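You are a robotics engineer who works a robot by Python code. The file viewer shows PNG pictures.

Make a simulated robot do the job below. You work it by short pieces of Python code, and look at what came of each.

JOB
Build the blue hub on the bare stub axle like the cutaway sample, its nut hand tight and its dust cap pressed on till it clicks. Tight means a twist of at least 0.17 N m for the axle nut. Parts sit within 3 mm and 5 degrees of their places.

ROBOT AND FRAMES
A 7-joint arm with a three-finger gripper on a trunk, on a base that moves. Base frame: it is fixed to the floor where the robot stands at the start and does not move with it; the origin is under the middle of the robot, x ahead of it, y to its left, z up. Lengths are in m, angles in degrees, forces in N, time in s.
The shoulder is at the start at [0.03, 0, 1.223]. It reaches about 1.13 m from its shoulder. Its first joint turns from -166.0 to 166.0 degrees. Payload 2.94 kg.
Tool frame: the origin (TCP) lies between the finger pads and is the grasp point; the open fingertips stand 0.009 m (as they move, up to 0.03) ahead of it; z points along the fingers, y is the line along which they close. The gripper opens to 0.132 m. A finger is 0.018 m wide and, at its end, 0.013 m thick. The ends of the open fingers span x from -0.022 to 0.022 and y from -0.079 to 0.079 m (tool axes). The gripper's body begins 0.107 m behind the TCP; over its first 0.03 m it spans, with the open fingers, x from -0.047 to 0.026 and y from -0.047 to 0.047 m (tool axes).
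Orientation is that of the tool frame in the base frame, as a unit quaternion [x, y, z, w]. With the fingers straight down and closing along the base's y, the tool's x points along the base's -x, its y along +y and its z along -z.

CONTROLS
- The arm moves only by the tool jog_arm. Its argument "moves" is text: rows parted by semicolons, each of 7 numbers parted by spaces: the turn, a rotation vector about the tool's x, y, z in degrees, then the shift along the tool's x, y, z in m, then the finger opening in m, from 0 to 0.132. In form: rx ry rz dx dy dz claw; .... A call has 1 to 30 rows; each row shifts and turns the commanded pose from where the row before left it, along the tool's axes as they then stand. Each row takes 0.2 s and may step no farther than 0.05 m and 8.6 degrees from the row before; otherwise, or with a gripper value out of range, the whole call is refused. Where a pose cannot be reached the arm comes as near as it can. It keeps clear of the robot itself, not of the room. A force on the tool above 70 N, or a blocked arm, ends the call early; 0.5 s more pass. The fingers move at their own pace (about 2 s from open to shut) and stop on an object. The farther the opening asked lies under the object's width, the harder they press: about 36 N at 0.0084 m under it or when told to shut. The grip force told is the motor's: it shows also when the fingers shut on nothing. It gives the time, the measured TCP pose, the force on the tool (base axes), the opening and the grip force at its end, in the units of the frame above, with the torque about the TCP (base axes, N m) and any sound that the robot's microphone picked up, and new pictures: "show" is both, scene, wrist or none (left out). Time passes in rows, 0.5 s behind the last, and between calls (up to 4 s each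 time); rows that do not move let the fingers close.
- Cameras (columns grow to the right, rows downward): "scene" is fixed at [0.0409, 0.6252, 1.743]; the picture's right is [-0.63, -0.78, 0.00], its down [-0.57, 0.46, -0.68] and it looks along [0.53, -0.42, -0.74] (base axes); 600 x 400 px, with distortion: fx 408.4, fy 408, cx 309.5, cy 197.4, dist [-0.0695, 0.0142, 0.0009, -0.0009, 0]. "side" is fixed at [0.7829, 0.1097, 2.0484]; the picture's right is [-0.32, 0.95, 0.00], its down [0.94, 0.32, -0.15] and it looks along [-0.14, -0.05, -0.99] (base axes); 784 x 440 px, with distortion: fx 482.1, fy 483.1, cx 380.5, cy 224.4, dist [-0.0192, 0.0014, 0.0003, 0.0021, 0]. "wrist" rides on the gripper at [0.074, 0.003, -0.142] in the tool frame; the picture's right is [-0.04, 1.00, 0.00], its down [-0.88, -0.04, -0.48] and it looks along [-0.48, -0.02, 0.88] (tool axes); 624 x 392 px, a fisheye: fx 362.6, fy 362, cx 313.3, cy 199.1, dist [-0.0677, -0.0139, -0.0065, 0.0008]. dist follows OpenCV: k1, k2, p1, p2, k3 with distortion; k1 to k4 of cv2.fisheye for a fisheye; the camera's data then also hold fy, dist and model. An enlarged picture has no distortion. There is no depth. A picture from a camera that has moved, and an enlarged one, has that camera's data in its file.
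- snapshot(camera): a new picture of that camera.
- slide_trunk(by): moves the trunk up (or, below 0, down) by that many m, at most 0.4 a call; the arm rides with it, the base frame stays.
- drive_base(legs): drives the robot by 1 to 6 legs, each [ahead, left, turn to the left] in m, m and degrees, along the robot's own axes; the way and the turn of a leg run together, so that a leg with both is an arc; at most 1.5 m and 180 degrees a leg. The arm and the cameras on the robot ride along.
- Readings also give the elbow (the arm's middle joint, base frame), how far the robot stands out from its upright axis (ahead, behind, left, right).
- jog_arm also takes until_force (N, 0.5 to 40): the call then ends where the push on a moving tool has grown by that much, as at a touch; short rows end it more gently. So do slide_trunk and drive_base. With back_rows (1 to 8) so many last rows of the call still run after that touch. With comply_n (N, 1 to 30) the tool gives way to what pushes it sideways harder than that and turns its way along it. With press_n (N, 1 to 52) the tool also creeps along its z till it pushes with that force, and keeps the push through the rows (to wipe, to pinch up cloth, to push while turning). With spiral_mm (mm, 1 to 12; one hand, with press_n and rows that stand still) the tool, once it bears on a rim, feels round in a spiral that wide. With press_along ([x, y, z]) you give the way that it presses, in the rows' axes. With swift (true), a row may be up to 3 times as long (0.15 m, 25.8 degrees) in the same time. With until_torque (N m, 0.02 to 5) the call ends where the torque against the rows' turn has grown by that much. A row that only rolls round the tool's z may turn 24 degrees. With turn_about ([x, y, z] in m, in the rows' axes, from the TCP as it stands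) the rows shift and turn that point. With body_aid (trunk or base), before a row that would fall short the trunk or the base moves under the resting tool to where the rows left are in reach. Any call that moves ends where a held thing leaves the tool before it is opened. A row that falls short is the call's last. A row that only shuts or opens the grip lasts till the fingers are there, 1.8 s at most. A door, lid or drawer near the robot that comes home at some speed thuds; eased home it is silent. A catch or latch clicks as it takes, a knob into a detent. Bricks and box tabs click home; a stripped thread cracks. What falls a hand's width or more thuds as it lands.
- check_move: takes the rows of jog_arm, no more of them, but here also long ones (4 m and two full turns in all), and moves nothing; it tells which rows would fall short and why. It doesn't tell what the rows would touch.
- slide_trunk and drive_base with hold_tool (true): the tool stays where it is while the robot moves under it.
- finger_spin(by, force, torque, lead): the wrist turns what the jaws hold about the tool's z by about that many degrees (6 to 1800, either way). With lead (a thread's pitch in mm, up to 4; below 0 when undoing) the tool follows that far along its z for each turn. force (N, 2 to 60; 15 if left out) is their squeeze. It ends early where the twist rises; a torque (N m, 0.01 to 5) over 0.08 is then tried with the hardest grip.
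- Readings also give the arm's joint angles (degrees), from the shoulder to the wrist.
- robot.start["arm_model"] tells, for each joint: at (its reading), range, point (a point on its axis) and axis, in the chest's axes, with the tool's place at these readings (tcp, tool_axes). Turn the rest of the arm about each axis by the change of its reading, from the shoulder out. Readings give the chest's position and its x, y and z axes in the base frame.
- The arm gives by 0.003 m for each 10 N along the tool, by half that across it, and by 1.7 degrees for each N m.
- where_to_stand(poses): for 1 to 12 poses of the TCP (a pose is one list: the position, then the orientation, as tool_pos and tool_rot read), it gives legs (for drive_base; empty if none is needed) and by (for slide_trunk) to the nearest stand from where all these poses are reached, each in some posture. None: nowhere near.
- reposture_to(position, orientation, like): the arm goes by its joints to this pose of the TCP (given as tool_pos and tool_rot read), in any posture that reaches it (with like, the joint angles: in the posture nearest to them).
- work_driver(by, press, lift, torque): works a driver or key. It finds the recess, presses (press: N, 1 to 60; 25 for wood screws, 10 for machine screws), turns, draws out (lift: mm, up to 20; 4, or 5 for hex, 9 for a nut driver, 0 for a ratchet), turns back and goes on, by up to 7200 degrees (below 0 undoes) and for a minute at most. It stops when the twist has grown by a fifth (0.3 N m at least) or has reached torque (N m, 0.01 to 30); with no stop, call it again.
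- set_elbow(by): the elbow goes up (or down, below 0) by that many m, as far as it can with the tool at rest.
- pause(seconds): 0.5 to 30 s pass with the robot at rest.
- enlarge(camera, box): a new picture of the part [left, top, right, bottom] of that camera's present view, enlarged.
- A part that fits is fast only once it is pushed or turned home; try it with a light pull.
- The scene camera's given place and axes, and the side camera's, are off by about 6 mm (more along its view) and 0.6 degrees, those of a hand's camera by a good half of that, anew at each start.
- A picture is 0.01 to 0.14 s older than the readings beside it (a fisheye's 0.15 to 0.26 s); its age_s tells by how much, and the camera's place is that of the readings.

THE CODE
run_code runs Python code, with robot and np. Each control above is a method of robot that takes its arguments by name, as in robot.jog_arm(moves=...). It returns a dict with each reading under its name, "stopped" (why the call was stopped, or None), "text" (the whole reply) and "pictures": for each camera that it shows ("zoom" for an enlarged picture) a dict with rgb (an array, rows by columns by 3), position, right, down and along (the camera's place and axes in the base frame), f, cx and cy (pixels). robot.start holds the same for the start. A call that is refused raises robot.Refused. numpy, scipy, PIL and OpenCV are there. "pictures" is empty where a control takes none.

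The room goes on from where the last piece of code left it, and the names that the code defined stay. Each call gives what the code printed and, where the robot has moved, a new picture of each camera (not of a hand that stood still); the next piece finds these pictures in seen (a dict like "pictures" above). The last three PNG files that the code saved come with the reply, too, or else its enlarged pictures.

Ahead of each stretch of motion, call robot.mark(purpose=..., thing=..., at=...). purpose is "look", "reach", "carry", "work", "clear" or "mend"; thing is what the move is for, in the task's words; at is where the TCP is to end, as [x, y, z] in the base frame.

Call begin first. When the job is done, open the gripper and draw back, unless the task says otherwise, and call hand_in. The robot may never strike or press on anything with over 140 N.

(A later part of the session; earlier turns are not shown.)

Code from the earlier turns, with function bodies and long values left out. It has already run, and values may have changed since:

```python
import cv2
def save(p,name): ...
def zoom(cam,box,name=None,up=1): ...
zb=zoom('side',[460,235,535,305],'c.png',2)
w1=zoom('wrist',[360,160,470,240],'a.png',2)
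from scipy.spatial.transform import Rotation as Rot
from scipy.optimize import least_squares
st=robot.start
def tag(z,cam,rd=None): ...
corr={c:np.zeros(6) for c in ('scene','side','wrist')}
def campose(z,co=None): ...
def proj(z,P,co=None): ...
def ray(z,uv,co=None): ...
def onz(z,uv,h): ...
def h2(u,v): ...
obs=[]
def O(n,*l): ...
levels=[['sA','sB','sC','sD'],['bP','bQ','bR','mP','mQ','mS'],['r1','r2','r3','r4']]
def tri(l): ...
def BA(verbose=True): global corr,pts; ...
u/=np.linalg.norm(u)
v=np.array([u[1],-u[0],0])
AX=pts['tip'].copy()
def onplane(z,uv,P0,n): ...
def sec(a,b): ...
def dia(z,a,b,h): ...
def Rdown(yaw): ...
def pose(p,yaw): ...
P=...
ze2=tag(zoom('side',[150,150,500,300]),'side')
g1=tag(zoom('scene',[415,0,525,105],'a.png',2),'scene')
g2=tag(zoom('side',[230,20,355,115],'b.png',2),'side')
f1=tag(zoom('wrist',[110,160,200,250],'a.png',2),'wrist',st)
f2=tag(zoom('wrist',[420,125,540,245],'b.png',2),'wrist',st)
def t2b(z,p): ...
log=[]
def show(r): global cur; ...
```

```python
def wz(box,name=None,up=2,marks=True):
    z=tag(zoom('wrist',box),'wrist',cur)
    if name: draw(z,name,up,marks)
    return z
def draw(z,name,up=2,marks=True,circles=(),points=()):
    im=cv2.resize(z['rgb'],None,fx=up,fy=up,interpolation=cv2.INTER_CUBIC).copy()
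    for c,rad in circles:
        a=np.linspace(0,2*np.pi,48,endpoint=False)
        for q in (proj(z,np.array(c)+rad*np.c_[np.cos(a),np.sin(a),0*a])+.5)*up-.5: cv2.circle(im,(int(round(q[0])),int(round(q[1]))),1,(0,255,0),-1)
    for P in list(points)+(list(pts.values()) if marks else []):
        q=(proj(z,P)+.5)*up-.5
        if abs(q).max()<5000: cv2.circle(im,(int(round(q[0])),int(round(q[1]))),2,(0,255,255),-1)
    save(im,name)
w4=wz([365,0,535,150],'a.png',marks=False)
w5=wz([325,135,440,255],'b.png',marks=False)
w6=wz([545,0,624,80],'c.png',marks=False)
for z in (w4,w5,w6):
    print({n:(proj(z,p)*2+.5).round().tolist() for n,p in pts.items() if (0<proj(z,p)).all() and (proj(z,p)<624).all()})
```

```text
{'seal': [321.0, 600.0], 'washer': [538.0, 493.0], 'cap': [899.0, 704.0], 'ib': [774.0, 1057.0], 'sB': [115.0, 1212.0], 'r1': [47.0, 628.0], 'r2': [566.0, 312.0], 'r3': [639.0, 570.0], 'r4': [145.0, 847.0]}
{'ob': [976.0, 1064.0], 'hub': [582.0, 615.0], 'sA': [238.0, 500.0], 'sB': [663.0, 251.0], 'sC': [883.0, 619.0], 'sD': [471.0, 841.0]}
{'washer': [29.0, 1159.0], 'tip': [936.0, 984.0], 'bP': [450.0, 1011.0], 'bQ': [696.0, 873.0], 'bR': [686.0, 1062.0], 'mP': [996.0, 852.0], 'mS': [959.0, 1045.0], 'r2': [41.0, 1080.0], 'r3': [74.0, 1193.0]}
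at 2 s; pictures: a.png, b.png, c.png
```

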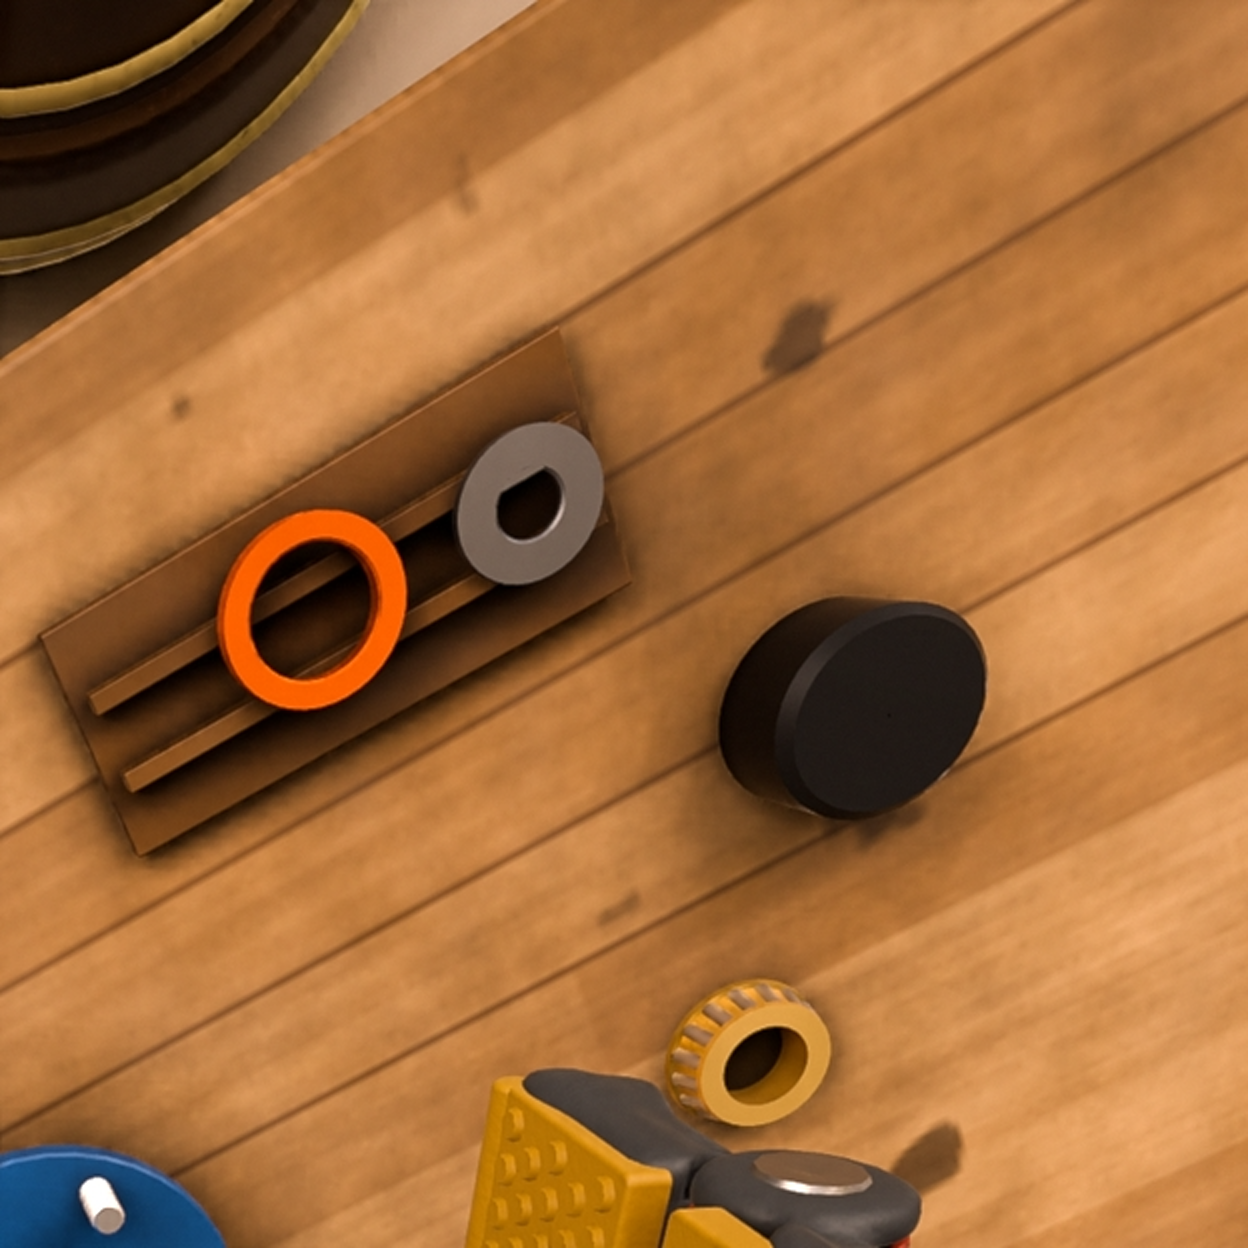

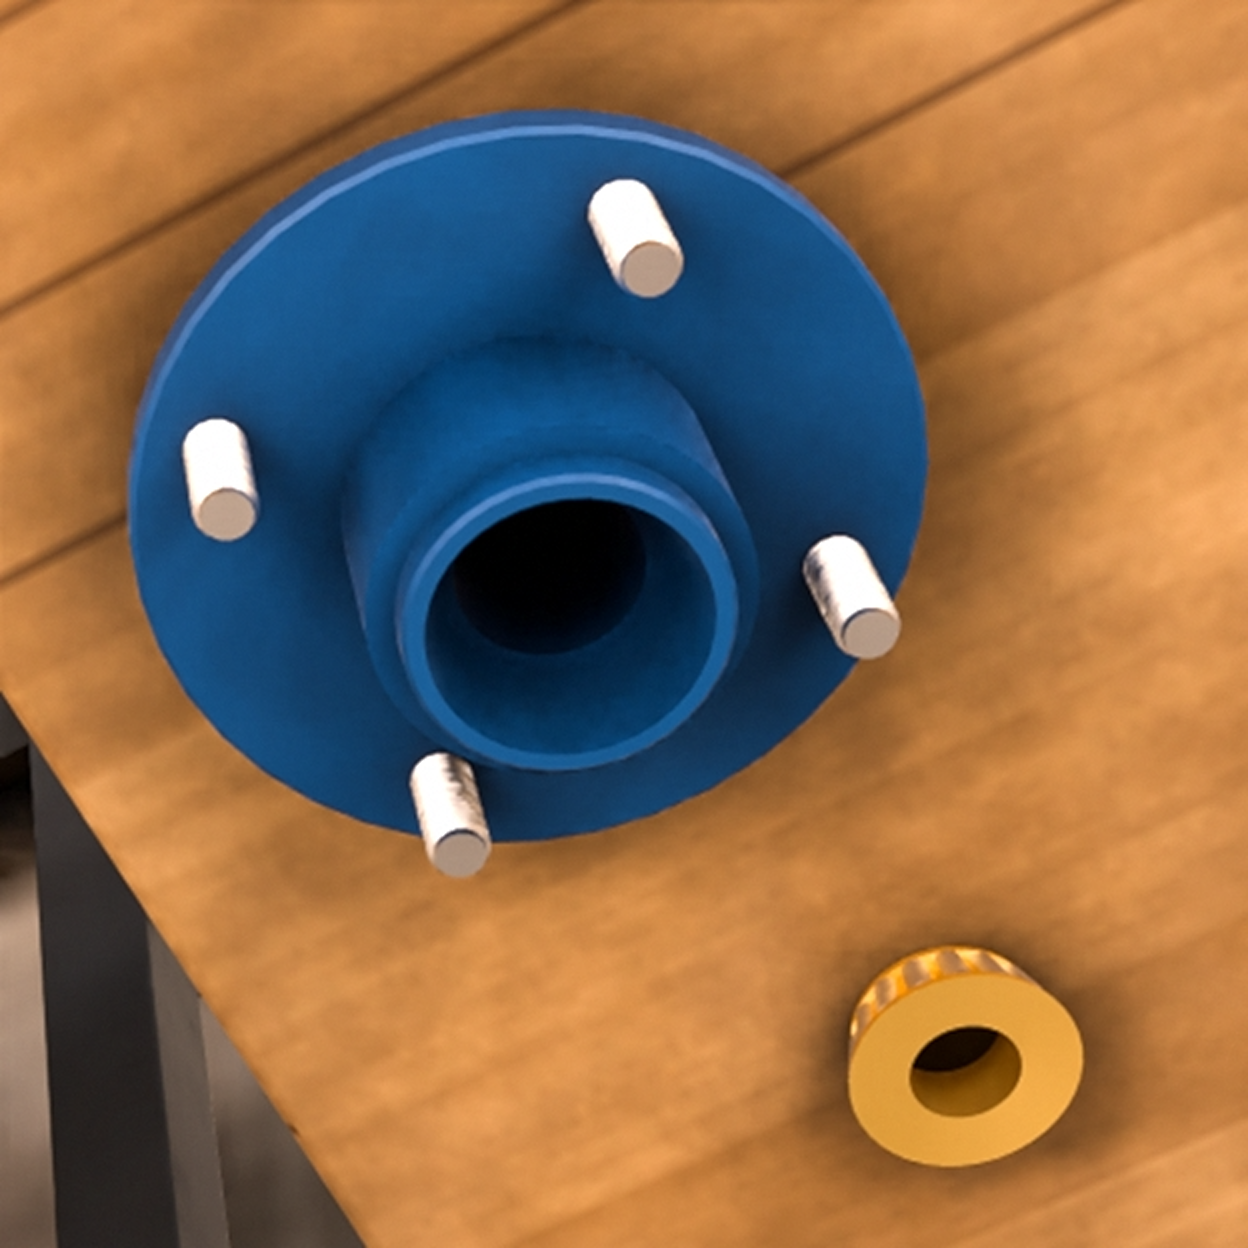

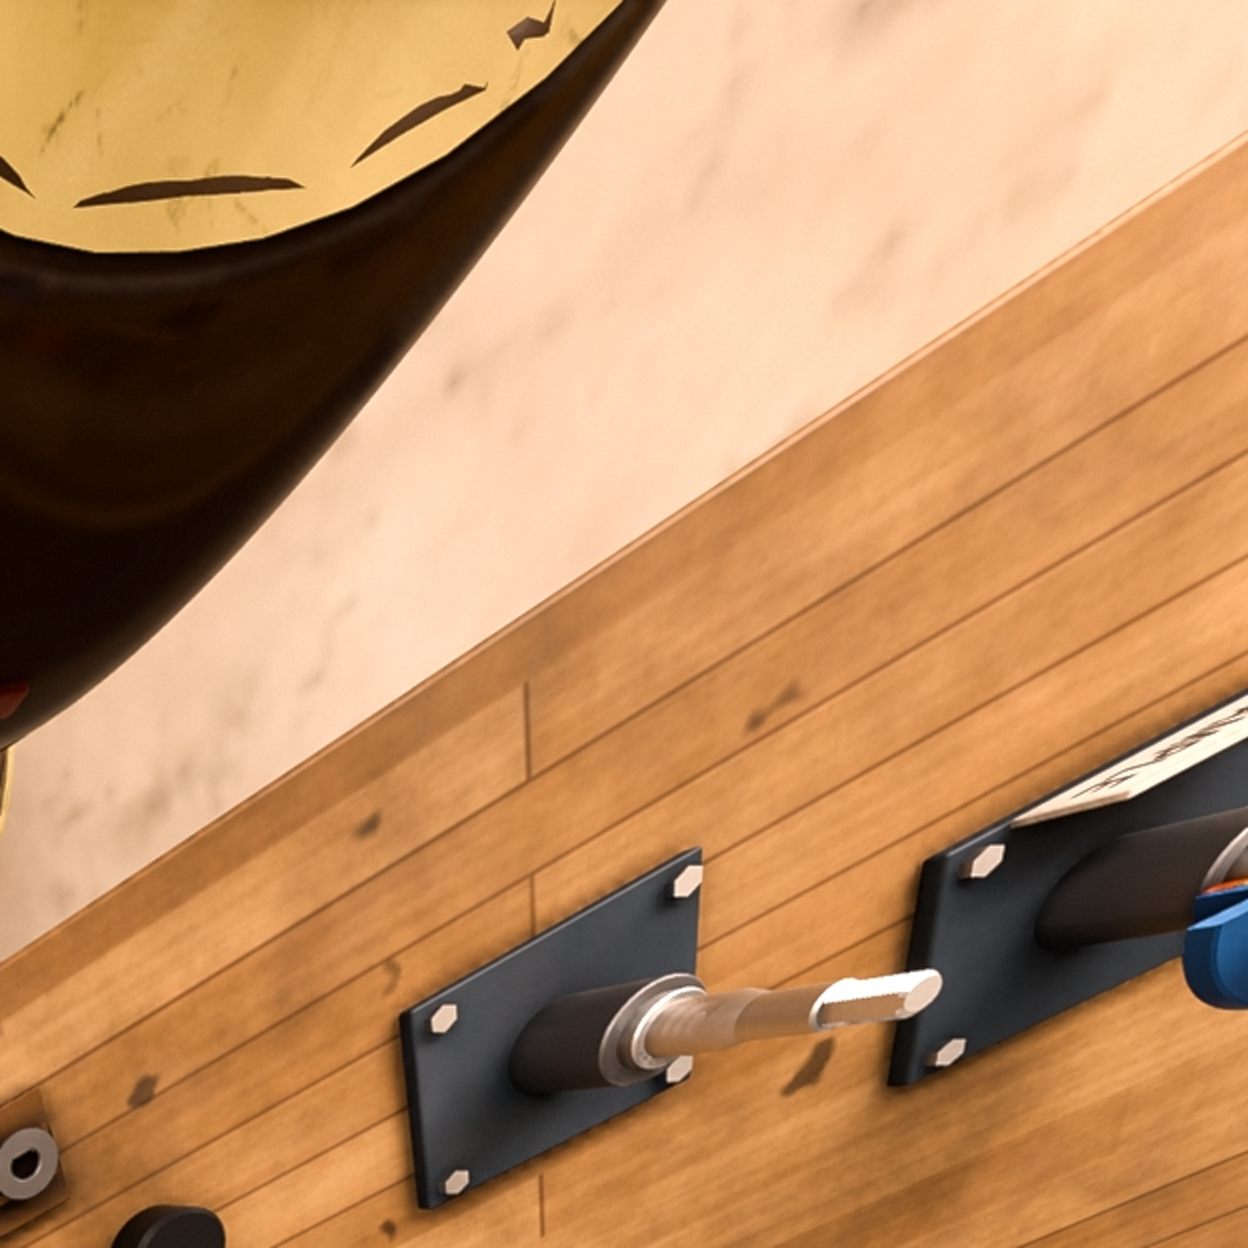

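```python
O('seal',(w4,316,609)); O('washer',(w4,531,503)); O('cap',(w4,889,715)); O('ib',(w4,766,1065)); O('sB',(w4,108,1221),(w5,651,268))
O('r1',(w4,41,637));O('r2',(w4,559,325));O('r3',(w4,631,582));O('r4',(w4,140,855))
O('ob',(w5,966,1071));O('hub',(w5,570,627));O('sA',(w5,226,513));O('sC',(w5,870,633));O('sD',(w5,461,853))
O('tip',(w6,923,993));O('bP',(w6,445,1018));O('bQ',(w6,688,881));O('mP',(w6,988,860));O('mS',(w6,951,1052));O('bS',(w6,457,1182),(zb,523,739))
levels[1].append('bS')
# camera in tool frame (nominal)
def camtool(z):
    Rt=Rot.from_quat(z['tq']); campose(z); return Rt.inv().apply(z['position']-z['tp']), Rt.inv()*Rot.from_matrix(z['R0'])
for z in (w1,w4): a,b=camtool(z); print(a,b.as_matrix().T.ravel())
def skey(z): return tuple(np.round(z['position'],4))
stn={}
def setnom():
    global CT,CR
    zz=list({skey(o[1]):o[1] for o in obs if o[1]['cam']=='wrist'}.values())
    CT=np.mean([camtool(z)[0] for z in zz],0); CR=Rot.from_quat([camtool(z)[1].as_quat() for z in zz]).mean().as_matrix()
setnom()
def toolpose(z,co=None):
    co=corr if co is None else co
    if 'R0' not in z:
        U,_,V=np.linalg.svd(np.array([z['right'],z['down'],z['along']]).T); z['R0']=U@V
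    Rt=z['R0']@CR.T; pt=z['position']-Rt@CT
    s=co.get(skey(z))
    if s is not None: pt=pt+s[:3]; Rt=Rot.from_rotvec(s[3:]).as_matrix()@Rt
    return pt,Rt
def campose(z,co=None):
    co=corr if co is None else co
    if 'R0' not in z:
        U,_,V=np.linalg.svd(np.array([z['right'],z['down'],z['along']]).T); z['R0']=U@V
    p,R=np.array(z['position']),z['R0']
    if z['cam']=='wrist':
        pt,Rt=toolpose(z,co); p=pt+Rt@CT; R=Rt@CR
    c=co[z['cam']]
    return p+R@c[:3], R@Rot.from_rotvec(c[3:]).as_matrix()
def t2b(z,p,co=None):
    pt,Rt=toolpose(z,co); return pt+np.asarray(p)@Rt.T
def b2t(z,P,co=None):
    pt,Rt=toolpose(z,co); return (np.asarray(P)-pt)@Rt
tobs=[(f1,(.009,-1),(931,237)),(f1,(-.009,-1),(1027,617)),(f2,(.022,1),(365,225)),(f2,(.004,1),(316,527)),(f2,(-.004,1),(294,641)),(f2,(-.022,1),(251,903))]
corr['fin']=np.zeros(6)
def fres(co,P):
    f=co['fin']; r=list(f/np.array([.0005,.0007,.0003,.0003,1,1]))
    for z,(x,s),uv in tobs: r+=list((proj(z,t2b(z,(x+f[2],s*(.0665+f[0])+f[3],.009+f[1]),co),co)-h2(*uv))/2.5)
    for z,(x,s),uv in [(g1,(-.009,-1),(572,535)),(g1,(.009,-1),(619,557)),(g2,(-.009,-1),(498,528))]:
        r+=list((proj(z,t2b(f1,(x+f[2],s*(.0665+f[0])+f[3],.009+f[1]),co),co)-h2(*uv))/1.5)
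    return r
extra=[fres]
def BA(verbose=1):
    global corr,pts
    names=list(dict.fromkeys(o[0] for o in obs))
    X0=np.array([pts[n] if n in pts else tri([(z,uv) for m,z,uv in obs if m==n]) for n in names])
    cams=['scene','side','wrist','fin']+list(dict.fromkeys(skey(o[1]) for o in obs if o[1]['cam']=='wrist')); N=6*len(cams)
    grp={}
    for n,z,uv in obs: grp.setdefault(id(z),[z,[],[]]); grp[id(z)][1].append(n); grp[id(z)][2].append(uv)
    def un(x): return {c:x[6*i:6*i+6] for i,c in enumerate(cams)}, dict(zip(names,x[N:].reshape(-1,3)))
    def res(x):
        co,P=un(x); r=[]
        for z,ns,uvs in grp.values(): r+=list(((proj(z,np.array([P[n] for n in ns]),co)-np.array(uvs))/z.get('sig',0.7)).ravel())
        for c in cams[:3]:
            s=0.6 if c=='wrist' else 1
            r+=list(co[c][:3]/(np.array([.004,.004,.006])*s))+list(co[c][3:]/np.radians(.4*s))
        for c in cams[4:]:
            sp=np.array([.002,.002,.0005]) if c==skey(w1) else .0004
            r+=list(co[c][:3]/sp)+list(co[c][3:]/np.radians(.15))
        for L in levels:
            h=np.array([P[n][2] for n in L]); r+=list((h-h.mean())/.0002)
        for f in extra: r+=list(f(co,P))
        return np.array(r)
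    s=least_squares(res,np.r_[np.concatenate([corr.get(c,np.zeros(6)) for c in cams]),X0.ravel()],x_scale=1e-3,max_nfev=8)
    corr,pts=un(s.x)
    C=np.linalg.inv(s.jac.T@s.jac); sd=np.sqrt(np.diag(C))
    print('cost',s.cost,len(s.fun)-len(s.x))
    for i,c in enumerate(cams): print(c if i<4 else 'stn',(corr[c][:3]*1e3).round(2),np.degrees(corr[c][3:]).round(2),(sd[6*i:6*i+3]*1e3).round(1))
    for i,n in enumerate(names):
        e=max(np.abs(proj(z,pts[n])-uv).max() for m,z,uv in obs if m==n)
        if verbose>1 or e>2 or n in('seal','washer','cap','ib','nut','ob','hub','tip','bP','r1'): print(n,pts[n],(sd[N+3*i:N+3+3*i]*1e3).round(1),round(e,1))
BA(); print(np.round(fres(corr,pts),1))

def curpose(): return np.array(cur['tool_pos']),Rot.from_quat(cur['tool_rot'])
def yawof(R):
    y=R.apply([0,1,0]); return np.degrees(np.arctan2(-y[0],y[1]))
def rows_from(poses,claws,p0=None,R0=None):
    if p0 is None: p0,R0=curpose()
    out=[]
    for (p,R),c in zip(poses,claws):
        out.append(list(np.degrees((R0.inv()*R).as_rotvec()))+list(R0.inv().apply(np.array(p)-p0))+[c]); p0,R0=np.array(p),R
    return out
def fmt(rows): return '; '.join(' '.join('%.5f'%a for a in r) for r in rows)
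def plan(way,yaw,claw,step=.035,rad=.05,turn=(0,1),claw0=None,clawat=0,n=None,start=None,Rend=None):
    """smooth path through way points (corners rounded), eased; turning within the 'turn' part of the way"""
    p0,R0=curpose() if start is None else start
    W=[p0]+[np.array(w,float) for w in way]; D=[W[0]]
    for a,b,c in zip(W,W[1:],W[2:]):
        la,lc=np.linalg.norm(a-b),np.linalg.norm(c-b)
        s=b+(a-b)/la*min(rad,la*.5); e=b+(c-b)/lc*min(rad,lc*.5)
        D+=[(1-t)**2*s+2*t*(1-t)*b+t*t*e for t in np.linspace(0,1,12)]
    D=np.array(D+[W[-1]]); S=np.r_[0,np.cumsum(np.linalg.norm(np.diff(D,axis=0),axis=1))]
    R1=Rdown(yaw) if Rend is None else Rend; rv=(R1*R0.inv()).as_rotvec()
    if n is None: n=int(max(2,np.ceil(1.3*S[-1]/step),np.ceil(1.3*np.degrees(np.linalg.norm(rv))/(turn[1]-turn[0])/8.2)))
    w=np.minimum(1,np.minimum(np.arange(n)+.7,n-np.arange(n)-.3)/max(.22*n,.7)); s=np.cumsum(w)/w.sum()
    poses=[(np.array([np.interp(t*S[-1],S,D[:,k]) for k in range(3)]),Rot.from_rotvec(rv*np.clip((t-turn[0])/(turn[1]-turn[0]),0,1))*R0) for t in s]
    return rows_from(poses,[claw if (claw0 is None or t>clawat) else claw0 for t in s],p0,R0)
def jog(rows,**k): return show(robot.jog_arm(moves=fmt(rows),**k))
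YV=np.degrees(np.arctan2(v[1],v[0]))-90
chk=rows_from([(pts['seal']+[0,0,.08],Rdown(YV)),(pts['seal']+[0,0,.02],Rdown(YV)),(pts['seal']+[0,0,.2],Rdown(YV)),(pts['tip']+[0,0,.12],Rdown(0)),(pts['tip']+[0,0,-.07],Rdown(28)),(pts['tip']+[0,0,.08],Rdown(28)),(pts['ob']+[0,0,.15],Rdown(0)),(pts['ob']+[0,0,.02],Rdown(0))],[.07]*8)
print(robot.check_move(moves=fmt(chk))['text'])
```

```text
[ 0.0731  0.0043 -0.1438] [-0.0438  0.999  -0.0007 -0.878  -0.0388 -0.4771 -0.4767 -0.0203  0.8788]
[ 0.0729  0.002  -0.143 ] [-0.0436  0.999  -0.0002 -0.8785 -0.0385 -0.4763 -0.4758 -0.0206  0.8793]
cost 27.17654385251028 130
scene [ 1.64  0.5  -0.57] [-0.33 -0.05 -0.33] [2.4 2.  3.6]
side [ 1.8   3.29 -0.85] [ 0.24 -0.09 -0.11] [1.8 2.2 2.7]
wrist [-0.72 -0.74  6.06] [-0.05 -0.19  0.01] [0.5 0.5 0.9]
fin [-0.26 -0.24  0.02] [ 0.  0. -0.] [0.3 0.7 0.3]
stn [ 1.33 -1.43 -0.23] [-0.02 -0.01 -0.09] [1.  0.7 0.4]
stn [-0.06  0.04  0.15] [ 0.01 -0.05 -0.03] [0.4 0.4 0.4]
seal [0.7004 0.     0.8815] [1.  0.9 1.8] 0.6
washer [0.6774 0.0557 0.8778] [1.1 1.  1.9] 0.3
cap [0.7329 0.1565 0.8929] [1.2 1.3 1.9] 0.3
ib [0.8369 0.1578 0.8739] [1.3 1.3 2. ] 0.1
nut [0.9342 0.1089 0.8737] [1.5 1.2 2. ] 0.7
ob [1.0343 0.0184 0.8724] [1.7 1.1 2.1] 0.7
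hub [ 0.9124 -0.0652  0.9298] [1.3 0.8 1.8] 0.5
tip [0.6305 0.3566 1.0125] [1.3 1.8 1.5] 0.6
bP [0.6147 0.2828 0.8732] [1.3 1.6 1.9] 0.5
r1 [ 0.7048 -0.072   0.8652] [1.  0.8 1.9] 0.5
[-0.5 -0.3  0.1  0.   0.  -0.  -0.2  0.8  0.2 -0.8  0.   0.7 -0.2 -0.8  0.1  0.6  0.1 -1.3 -0.1 -0.5 -0.6 -0.4 -0.3 -0.1]
every row is in reach
at 2 s; pictures: scene, wrist, side
```

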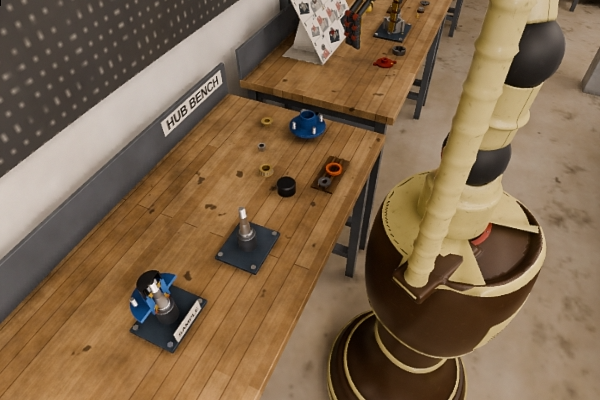

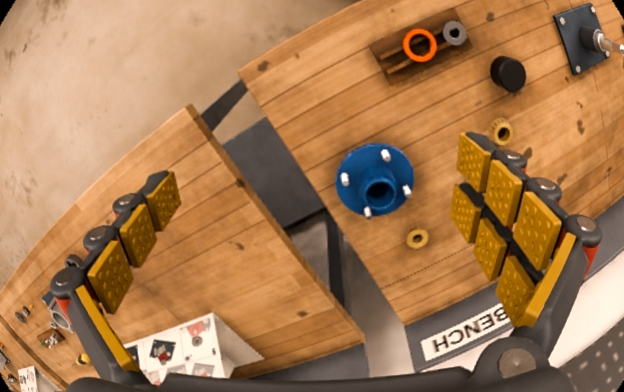

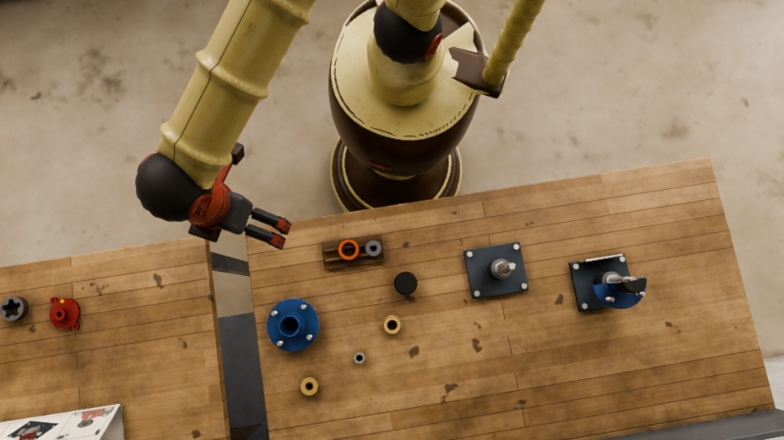

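```python
print({k:v for k,v in seen['wrist'].items() if k in('position','right')}, w4['position'])
S=pts['seal'].copy()
robot.mark(purpose='reach',thing='orange seal',at=[float(S[0]),float(S[1]),0.903])
rows=plan([S+[0,0,.14],S+[0,0,.06]],YV,.066,step=.045,turn=(0,.85)); print(len(rows))
r=jog(rows)
```

```text
{'position': array([ 0.668 , -0.1483,  1.3903]), 'right': array([0.0436, 0.9991, 0.0001])} [ 0.668  -0.1483  1.3903]
12
time_s: 5.9 | tool_pos: [0.6998, -0.0006, 0.9434] | tool_rot: [0.515, 0.857, -0.001, 0.0] | wrist_force: [-0.5, 0.3, 0.7] | moment: [-0.03, -0.01, 0.01] | gripper_width: 0.0657 | grip_force: 0.0 | joint angles: [0.1, 4.8, 39.0, 113.5, 0.0, 22.5, 61.9] | joints allow a turn about the tool's z of: [110.0, -230.0] | robot x, y, heading: [0.2675, 0.0003, 0.1]
at 6 s; pictures: scene, wrist, side
```

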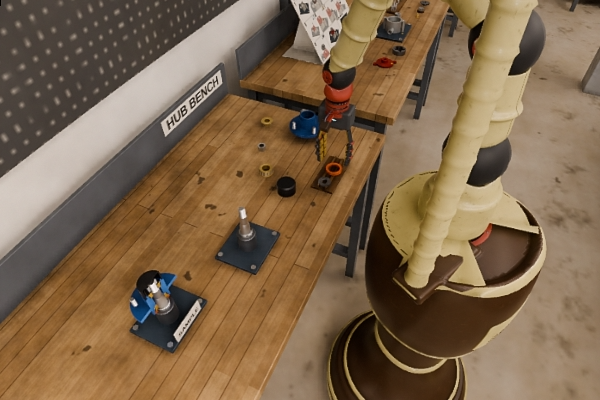

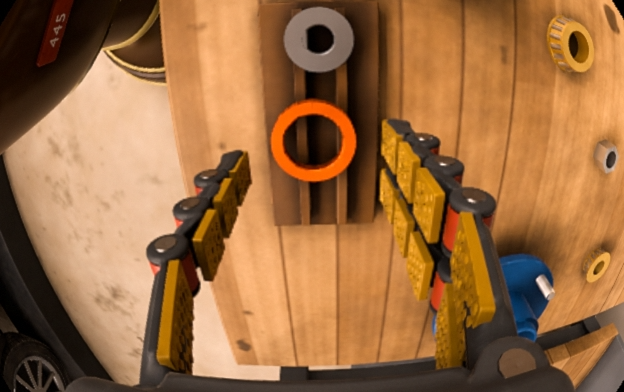

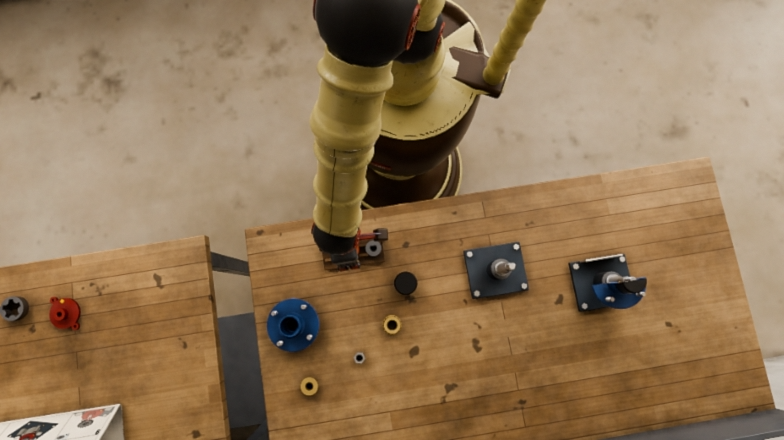

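```python
w7=wz([205,0,435,230],'a.png',marks=False)
w8=wz([520,10,624,300],'b.png',marks=False)
g3=tag(zoom('scene',[300,135,365,197],'c.png',2),'scene')
print(camtool(w7)[0],toolpose(w7)[0])
for z in (w7,w8):
    print({n:(proj(z,p)*2+.5).round().tolist() for n,p in pts.items() if (0<proj(z,p)).all() and (proj(z,p)<624).all()})
```

```text
[ 0.0735  0.0036 -0.1417] [0.6998 0.0003 0.9416]
{'seal': [597.0, 848.0], 'washer': [626.0, 328.0], 'r1': [425.0, 1219.0], 'r2': [316.0, 102.0], 'r3': [931.0, 81.0], 'r4': [864.0, 1207.0]}
{'seal': [227.0, 953.0], 'washer': [235.0, 799.0], 'cap': [565.0, 542.0], 'ib': [752.0, 725.0], 'nut': [801.0, 950.0], 'ob': [764.0, 1156.0], 'sB': [479.0, 1201.0], 'sC': [627.0, 1191.0], 'r1': [176.0, 1062.0], 'r2': [144.0, 733.0], 'r3': [325.0, 727.0], 'r4': [305.0, 1059.0]}
at 6 s; pictures: a.png, b.png, c.png
```

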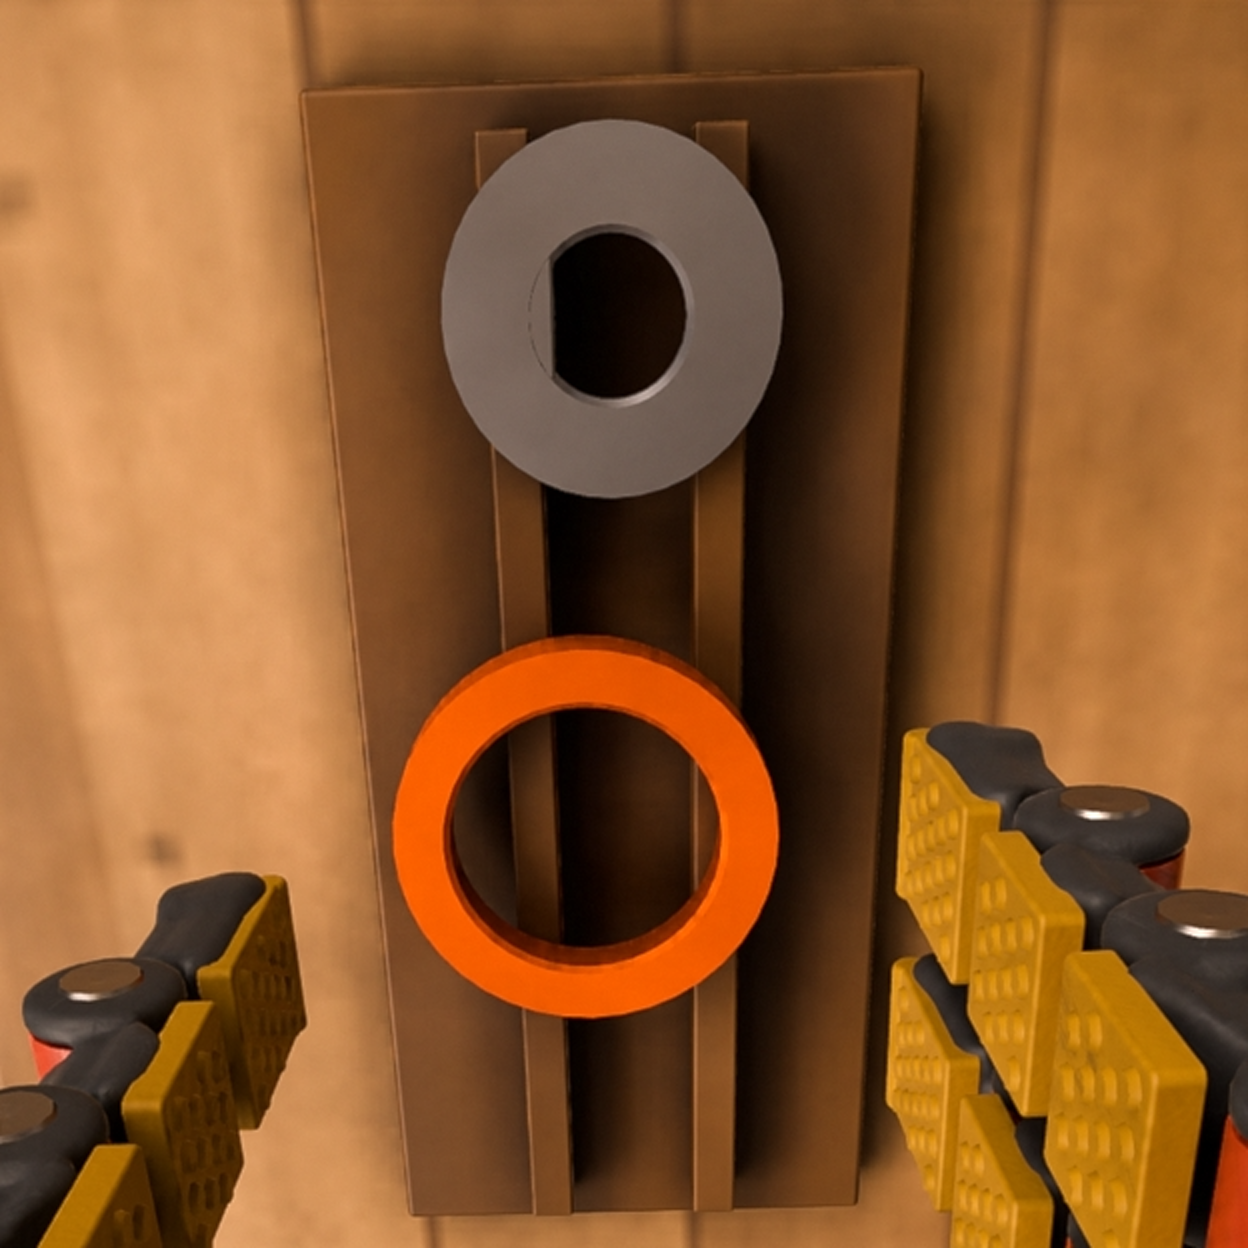

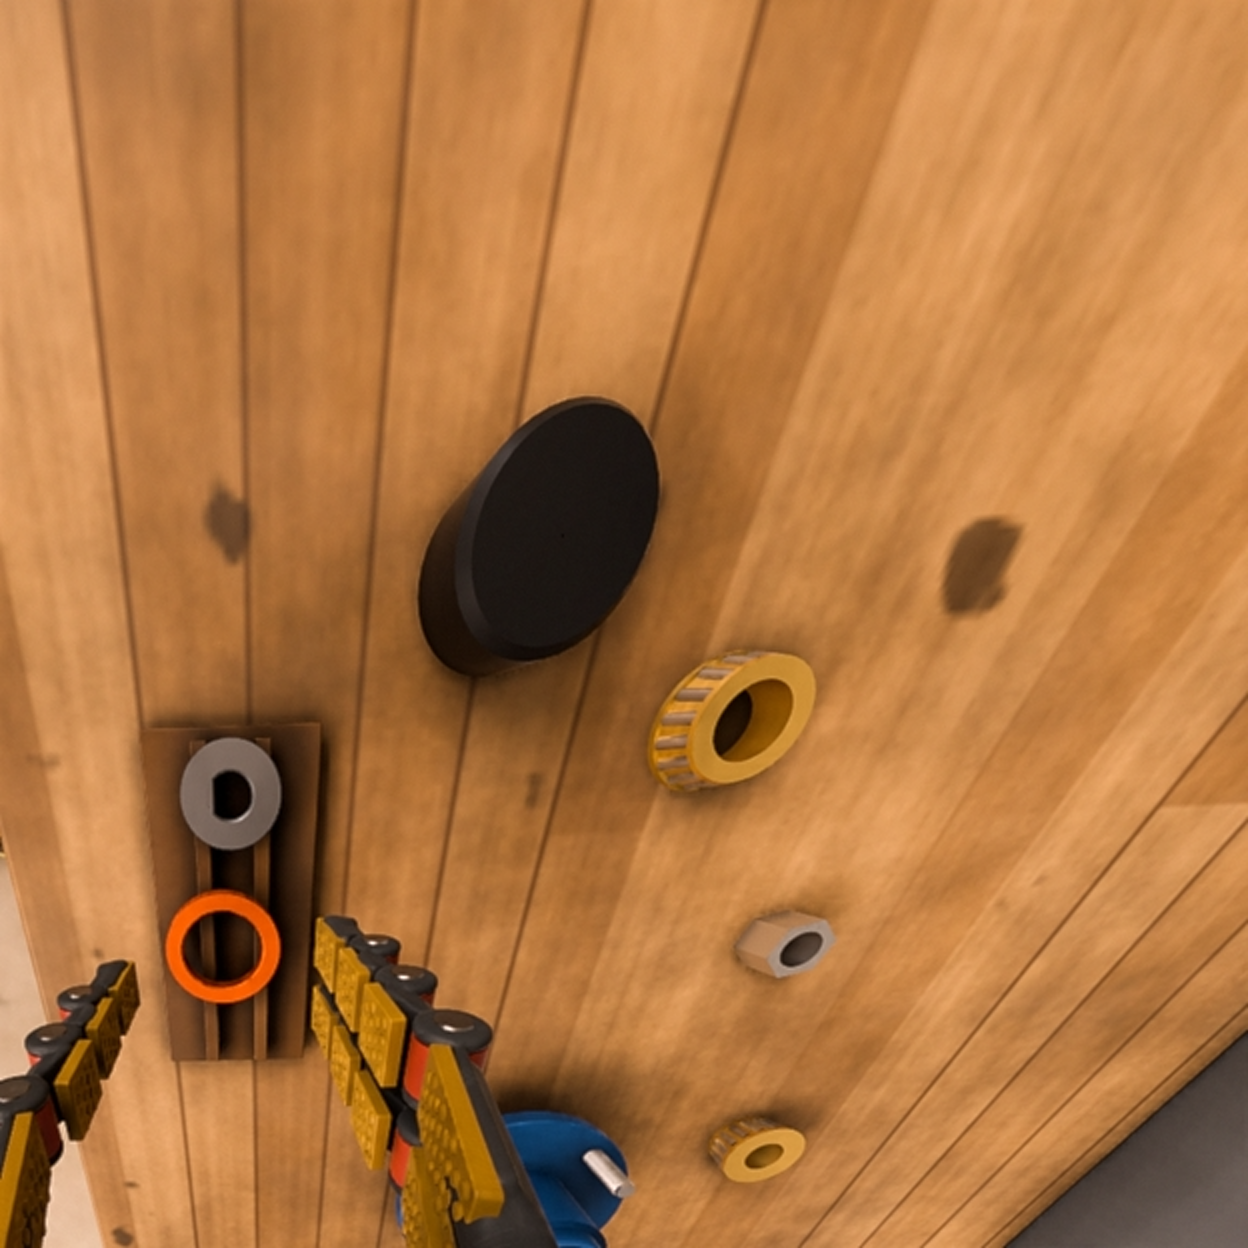

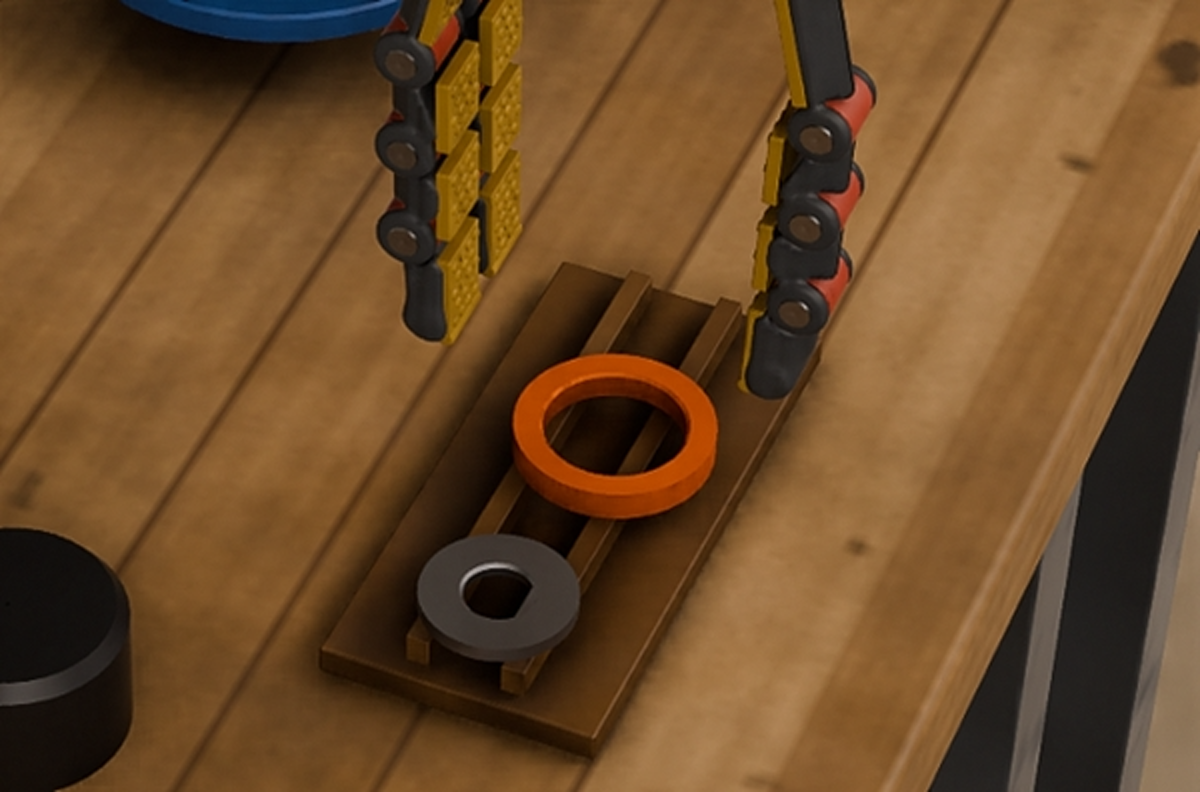

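```python
from scipy.ndimage import map_coordinates, gaussian_filter1d
def fitcirc(z,c,rad,win=.0025,ang=None,feat=None,sign=0,fixr=False,it=3,N=120):
    """circle in the level plane through c; ang: list of (from,to) degrees in the base frame"""
    c=np.array(c,float); im=z['rgb'].astype(float)
    F=im if feat is None else feat(im)[...,None]
    a=np.radians(np.concatenate([np.linspace(s,e,max(4,int(N*(e-s)/360))) for s,e in (ang or [(0,357)])]))
    D=np.c_[np.cos(a),np.sin(a),0*a]
    for k in range(it):
        t=np.linspace(-win,win,81); P=c+D[:,None]*(rad+t)[None,:,None]; q=proj(z,P)
        val=np.stack([map_coordinates(F[...,j],[q[...,1],q[...,0]],order=1,mode='nearest') for j in range(F.shape[2])],-1)
        g=gaussian_filter1d(val,max(1.5,.00015/(t[1]-t[0])),axis=1,order=1,mode='nearest')
        g=np.linalg.norm(g,axis=2) if sign==0 else sign*g.sum(2)
        E=P[np.arange(len(a)),g.argmax(1)]
        s=least_squares(lambda x:np.linalg.norm(E[:,:2]-x[:2],axis=1)-(rad if fixr else x[2]),[c[0],c[1],rad],loss='cauchy',f_scale=.00015,x_scale=1e-3)
        c[:2]=s.x[:2]; rad=rad if fixr else s.x[2]; win=max(win*.55,.0006)
    return c,rad,np.median(np.abs(s.fun))
def OC(n,z,uv,rad,**k):
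    c,r_,e=fitcirc(z,onz(z,h2(*uv),pts[n][2]),rad,**k); print(n,c,round(r_*2e3,2),round(e*1e3,2),proj(z,c)*2+.5); obs.append((n,z,proj(z,c)))
OC('seal',w7,(586,838),.0246,ang=[(200,400)]); OC('washer',w7,(612,315),.019,feat=lambda im:im[...,2]/(im[...,0]+10),sign=-1)
O('r1',(w7,410,1214));O('r2',(w7,302,92));O('r3',(w7,921,70));O('r4',(w7,857,1203))
O('cap',(w8,563,536));O('ib',(w8,752,721));O('nut',(w8,801,949));O('ob',(w8,764,1156));O('sC',(w8,626,1190))
CT=np.array([.0738,.003,-.142])
BA()
def fingers(z,l,w):
    def f(x): return np.concatenate([proj(z,t2b(z,(a,s*x[0]+x[2],x[1])))-h2(*uv) for (a,s),uv in l])
    s=least_squares(f,[w/2,.025,0],x_scale=1e-3); print('half width, tip z, y off',s.x*1e3,s.fun.round(1)); return s.x
x=fingers(w7,[((.009,-1),(286,876)),((-.009,-1),(307,1026)),((.022,1),(904,730)),((.004,1),(895,893)),((-.004,1),(893,960)),((-.022,1),(886,1102))],.0657)
for a,s in [(.022,1),(.004,1),(-.004,1),(-.022,1),(.009,-1)]: print(proj(g3,t2b(w7,(a,s*x[0],x[1])))*2+.5)
print(b2t(w7,pts['seal']))
```

```text
seal [ 0.6987 -0.      0.8815] 49.29 0.02 [585.3073 843.2811]
washer [0.6755 0.0559 0.8778] 38.35 0.02 [611.5664 317.9211]
cost 34.634147266038426 152
scene [ 2.58 -1.39 -0.15] [-0.36 -0.06 -0.39] [2.2 1.7 2. ]
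side [ 1.46  3.88 -0.66] [ 0.32 -0.07 -0.16] [1.6 2.1 1.7]
wrist [-0.29  0.55  5.25] [-0.01 -0.2  -0.03] [0.5 0.5 0.9]
fin [-0.25 -0.13  0.16] [ 0.01 -0.    0.  ] [0.3 0.7 0.3]
stn [ 0.83 -1.84 -0.14] [ 0.01  0.   -0.07] [0.7 0.6 0.4]
stn [-0.43  0.06  0.14] [0.01 0.05 0.01] [0.4 0.4 0.4]
stn [ 0.38  0.02 -0.06] [-0.09  0.03  0.04] [0.4 0.4 0.4]
seal [ 0.6995 -0.0001  0.8838] [0.5 0.5 1.1] 0.4
washer [0.6764 0.0555 0.8801] [0.5 0.5 1.1] 0.4
cap [0.7318 0.1562 0.8951] [0.6 0.6 1.1] 0.3
ib [0.8355 0.1576 0.876 ] [0.7 0.7 1.2] 0.3
nut [0.9327 0.1088 0.8758] [0.7 0.7 1.2] 0.7
ob [1.0326 0.0186 0.8744] [0.8 0.8 1.3] 0.9
hub [ 0.9112 -0.0649  0.9318] [0.6 0.6 1.1] 0.5
tip [0.6296 0.3558 1.0145] [0.9 0.8 1.1] 0.6
bP [0.6136 0.2821 0.8756] [0.8 0.8 1.2] 0.5
r1 [ 0.7037 -0.0719  0.8675] [0.5 0.5 1. ] 1.4
half width, tip z, y off [33.3138 29.5217  0.1075] [ 0.  -0.1 -0.1 -1.  -0.   1.1  0.5  0.3 -0.2  0.3 -0.2 -0.3]
[452.4925 349.4987]
[481.603  302.1383]
[494.3728 281.3628]
[522.7348 235.2201]
[738.0248 393.2585]
[ 0.0008 -0.0009  0.0591]
at 6 s; pictures: none, as the robot has not moved
```

```python
def campose_now():
    z=tag(robot.snapshot(camera='wrist')['pictures']['wrist'],'wrist',cur); pt,Rt=toolpose(z); return pt,Rot.from_matrix(Rt)
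def curpose(): return campose_now()
def rep():
    p,R=campose_now(); print('pose(cam)',p,'yaw %.2f'%yawof(R),'z axis',R.apply([0,0,1]),'read-cam',((np.array(cur['tool_pos'])-p)*1e3).round(1)); return p,R
S=pts['seal'].copy()
rows=plan([S+[0,0,.0235]],YV,.066,step=.015)
rows+=[[0,0,0,0,0,0,.044],[0,0,0,0,0,0,.044]]
r=jog(rows); rep()
w9=wz([205,80,435,280],'a.png',marks=False)
g=tag(zoom('scene',[300,135,365,197],'c.png',2),'scene')
c,r_,e=fitcirc(w9,S,.0246,ang=[(70,165),(255,340)]); print(c,r_,e,b2t(w9,c))
```

```text
time_s: 8.6 | tool_pos: [0.6986, -0.001, 0.9072] | tool_rot: [0.52, 0.854, 0.002, -0.001] | wrist_force: [0.5, 1.0, 1.4] | mean force: [0.06, -0.21, 0.51] | moment: [-0.01, -0.02, 0.01] | gripper_width: 0.0482 | grip_force: 14.3 | joint angles: [0.2, 8.3, 41.5, 111.9, 0.8, 18.1, 61.5] | joints allow a turn about the tool's z of: [110.0, -230.0] | robot x, y, heading: [0.2675, 0.0003, 0.1]
pose(cam) [0.6993 0.0015 0.9075] yaw -62.67 z axis [-0.0017  0.0047 -1.    ] read-cam [-0.7 -2.5 -0.3]
[0.6992 0.0012 0.8838] 0.026069911893163773 0.0001643314539949703 [-0.0004 -0.0002  0.0237]
at 9 s; pictures: scene, wrist, side, a.png, c.png
```

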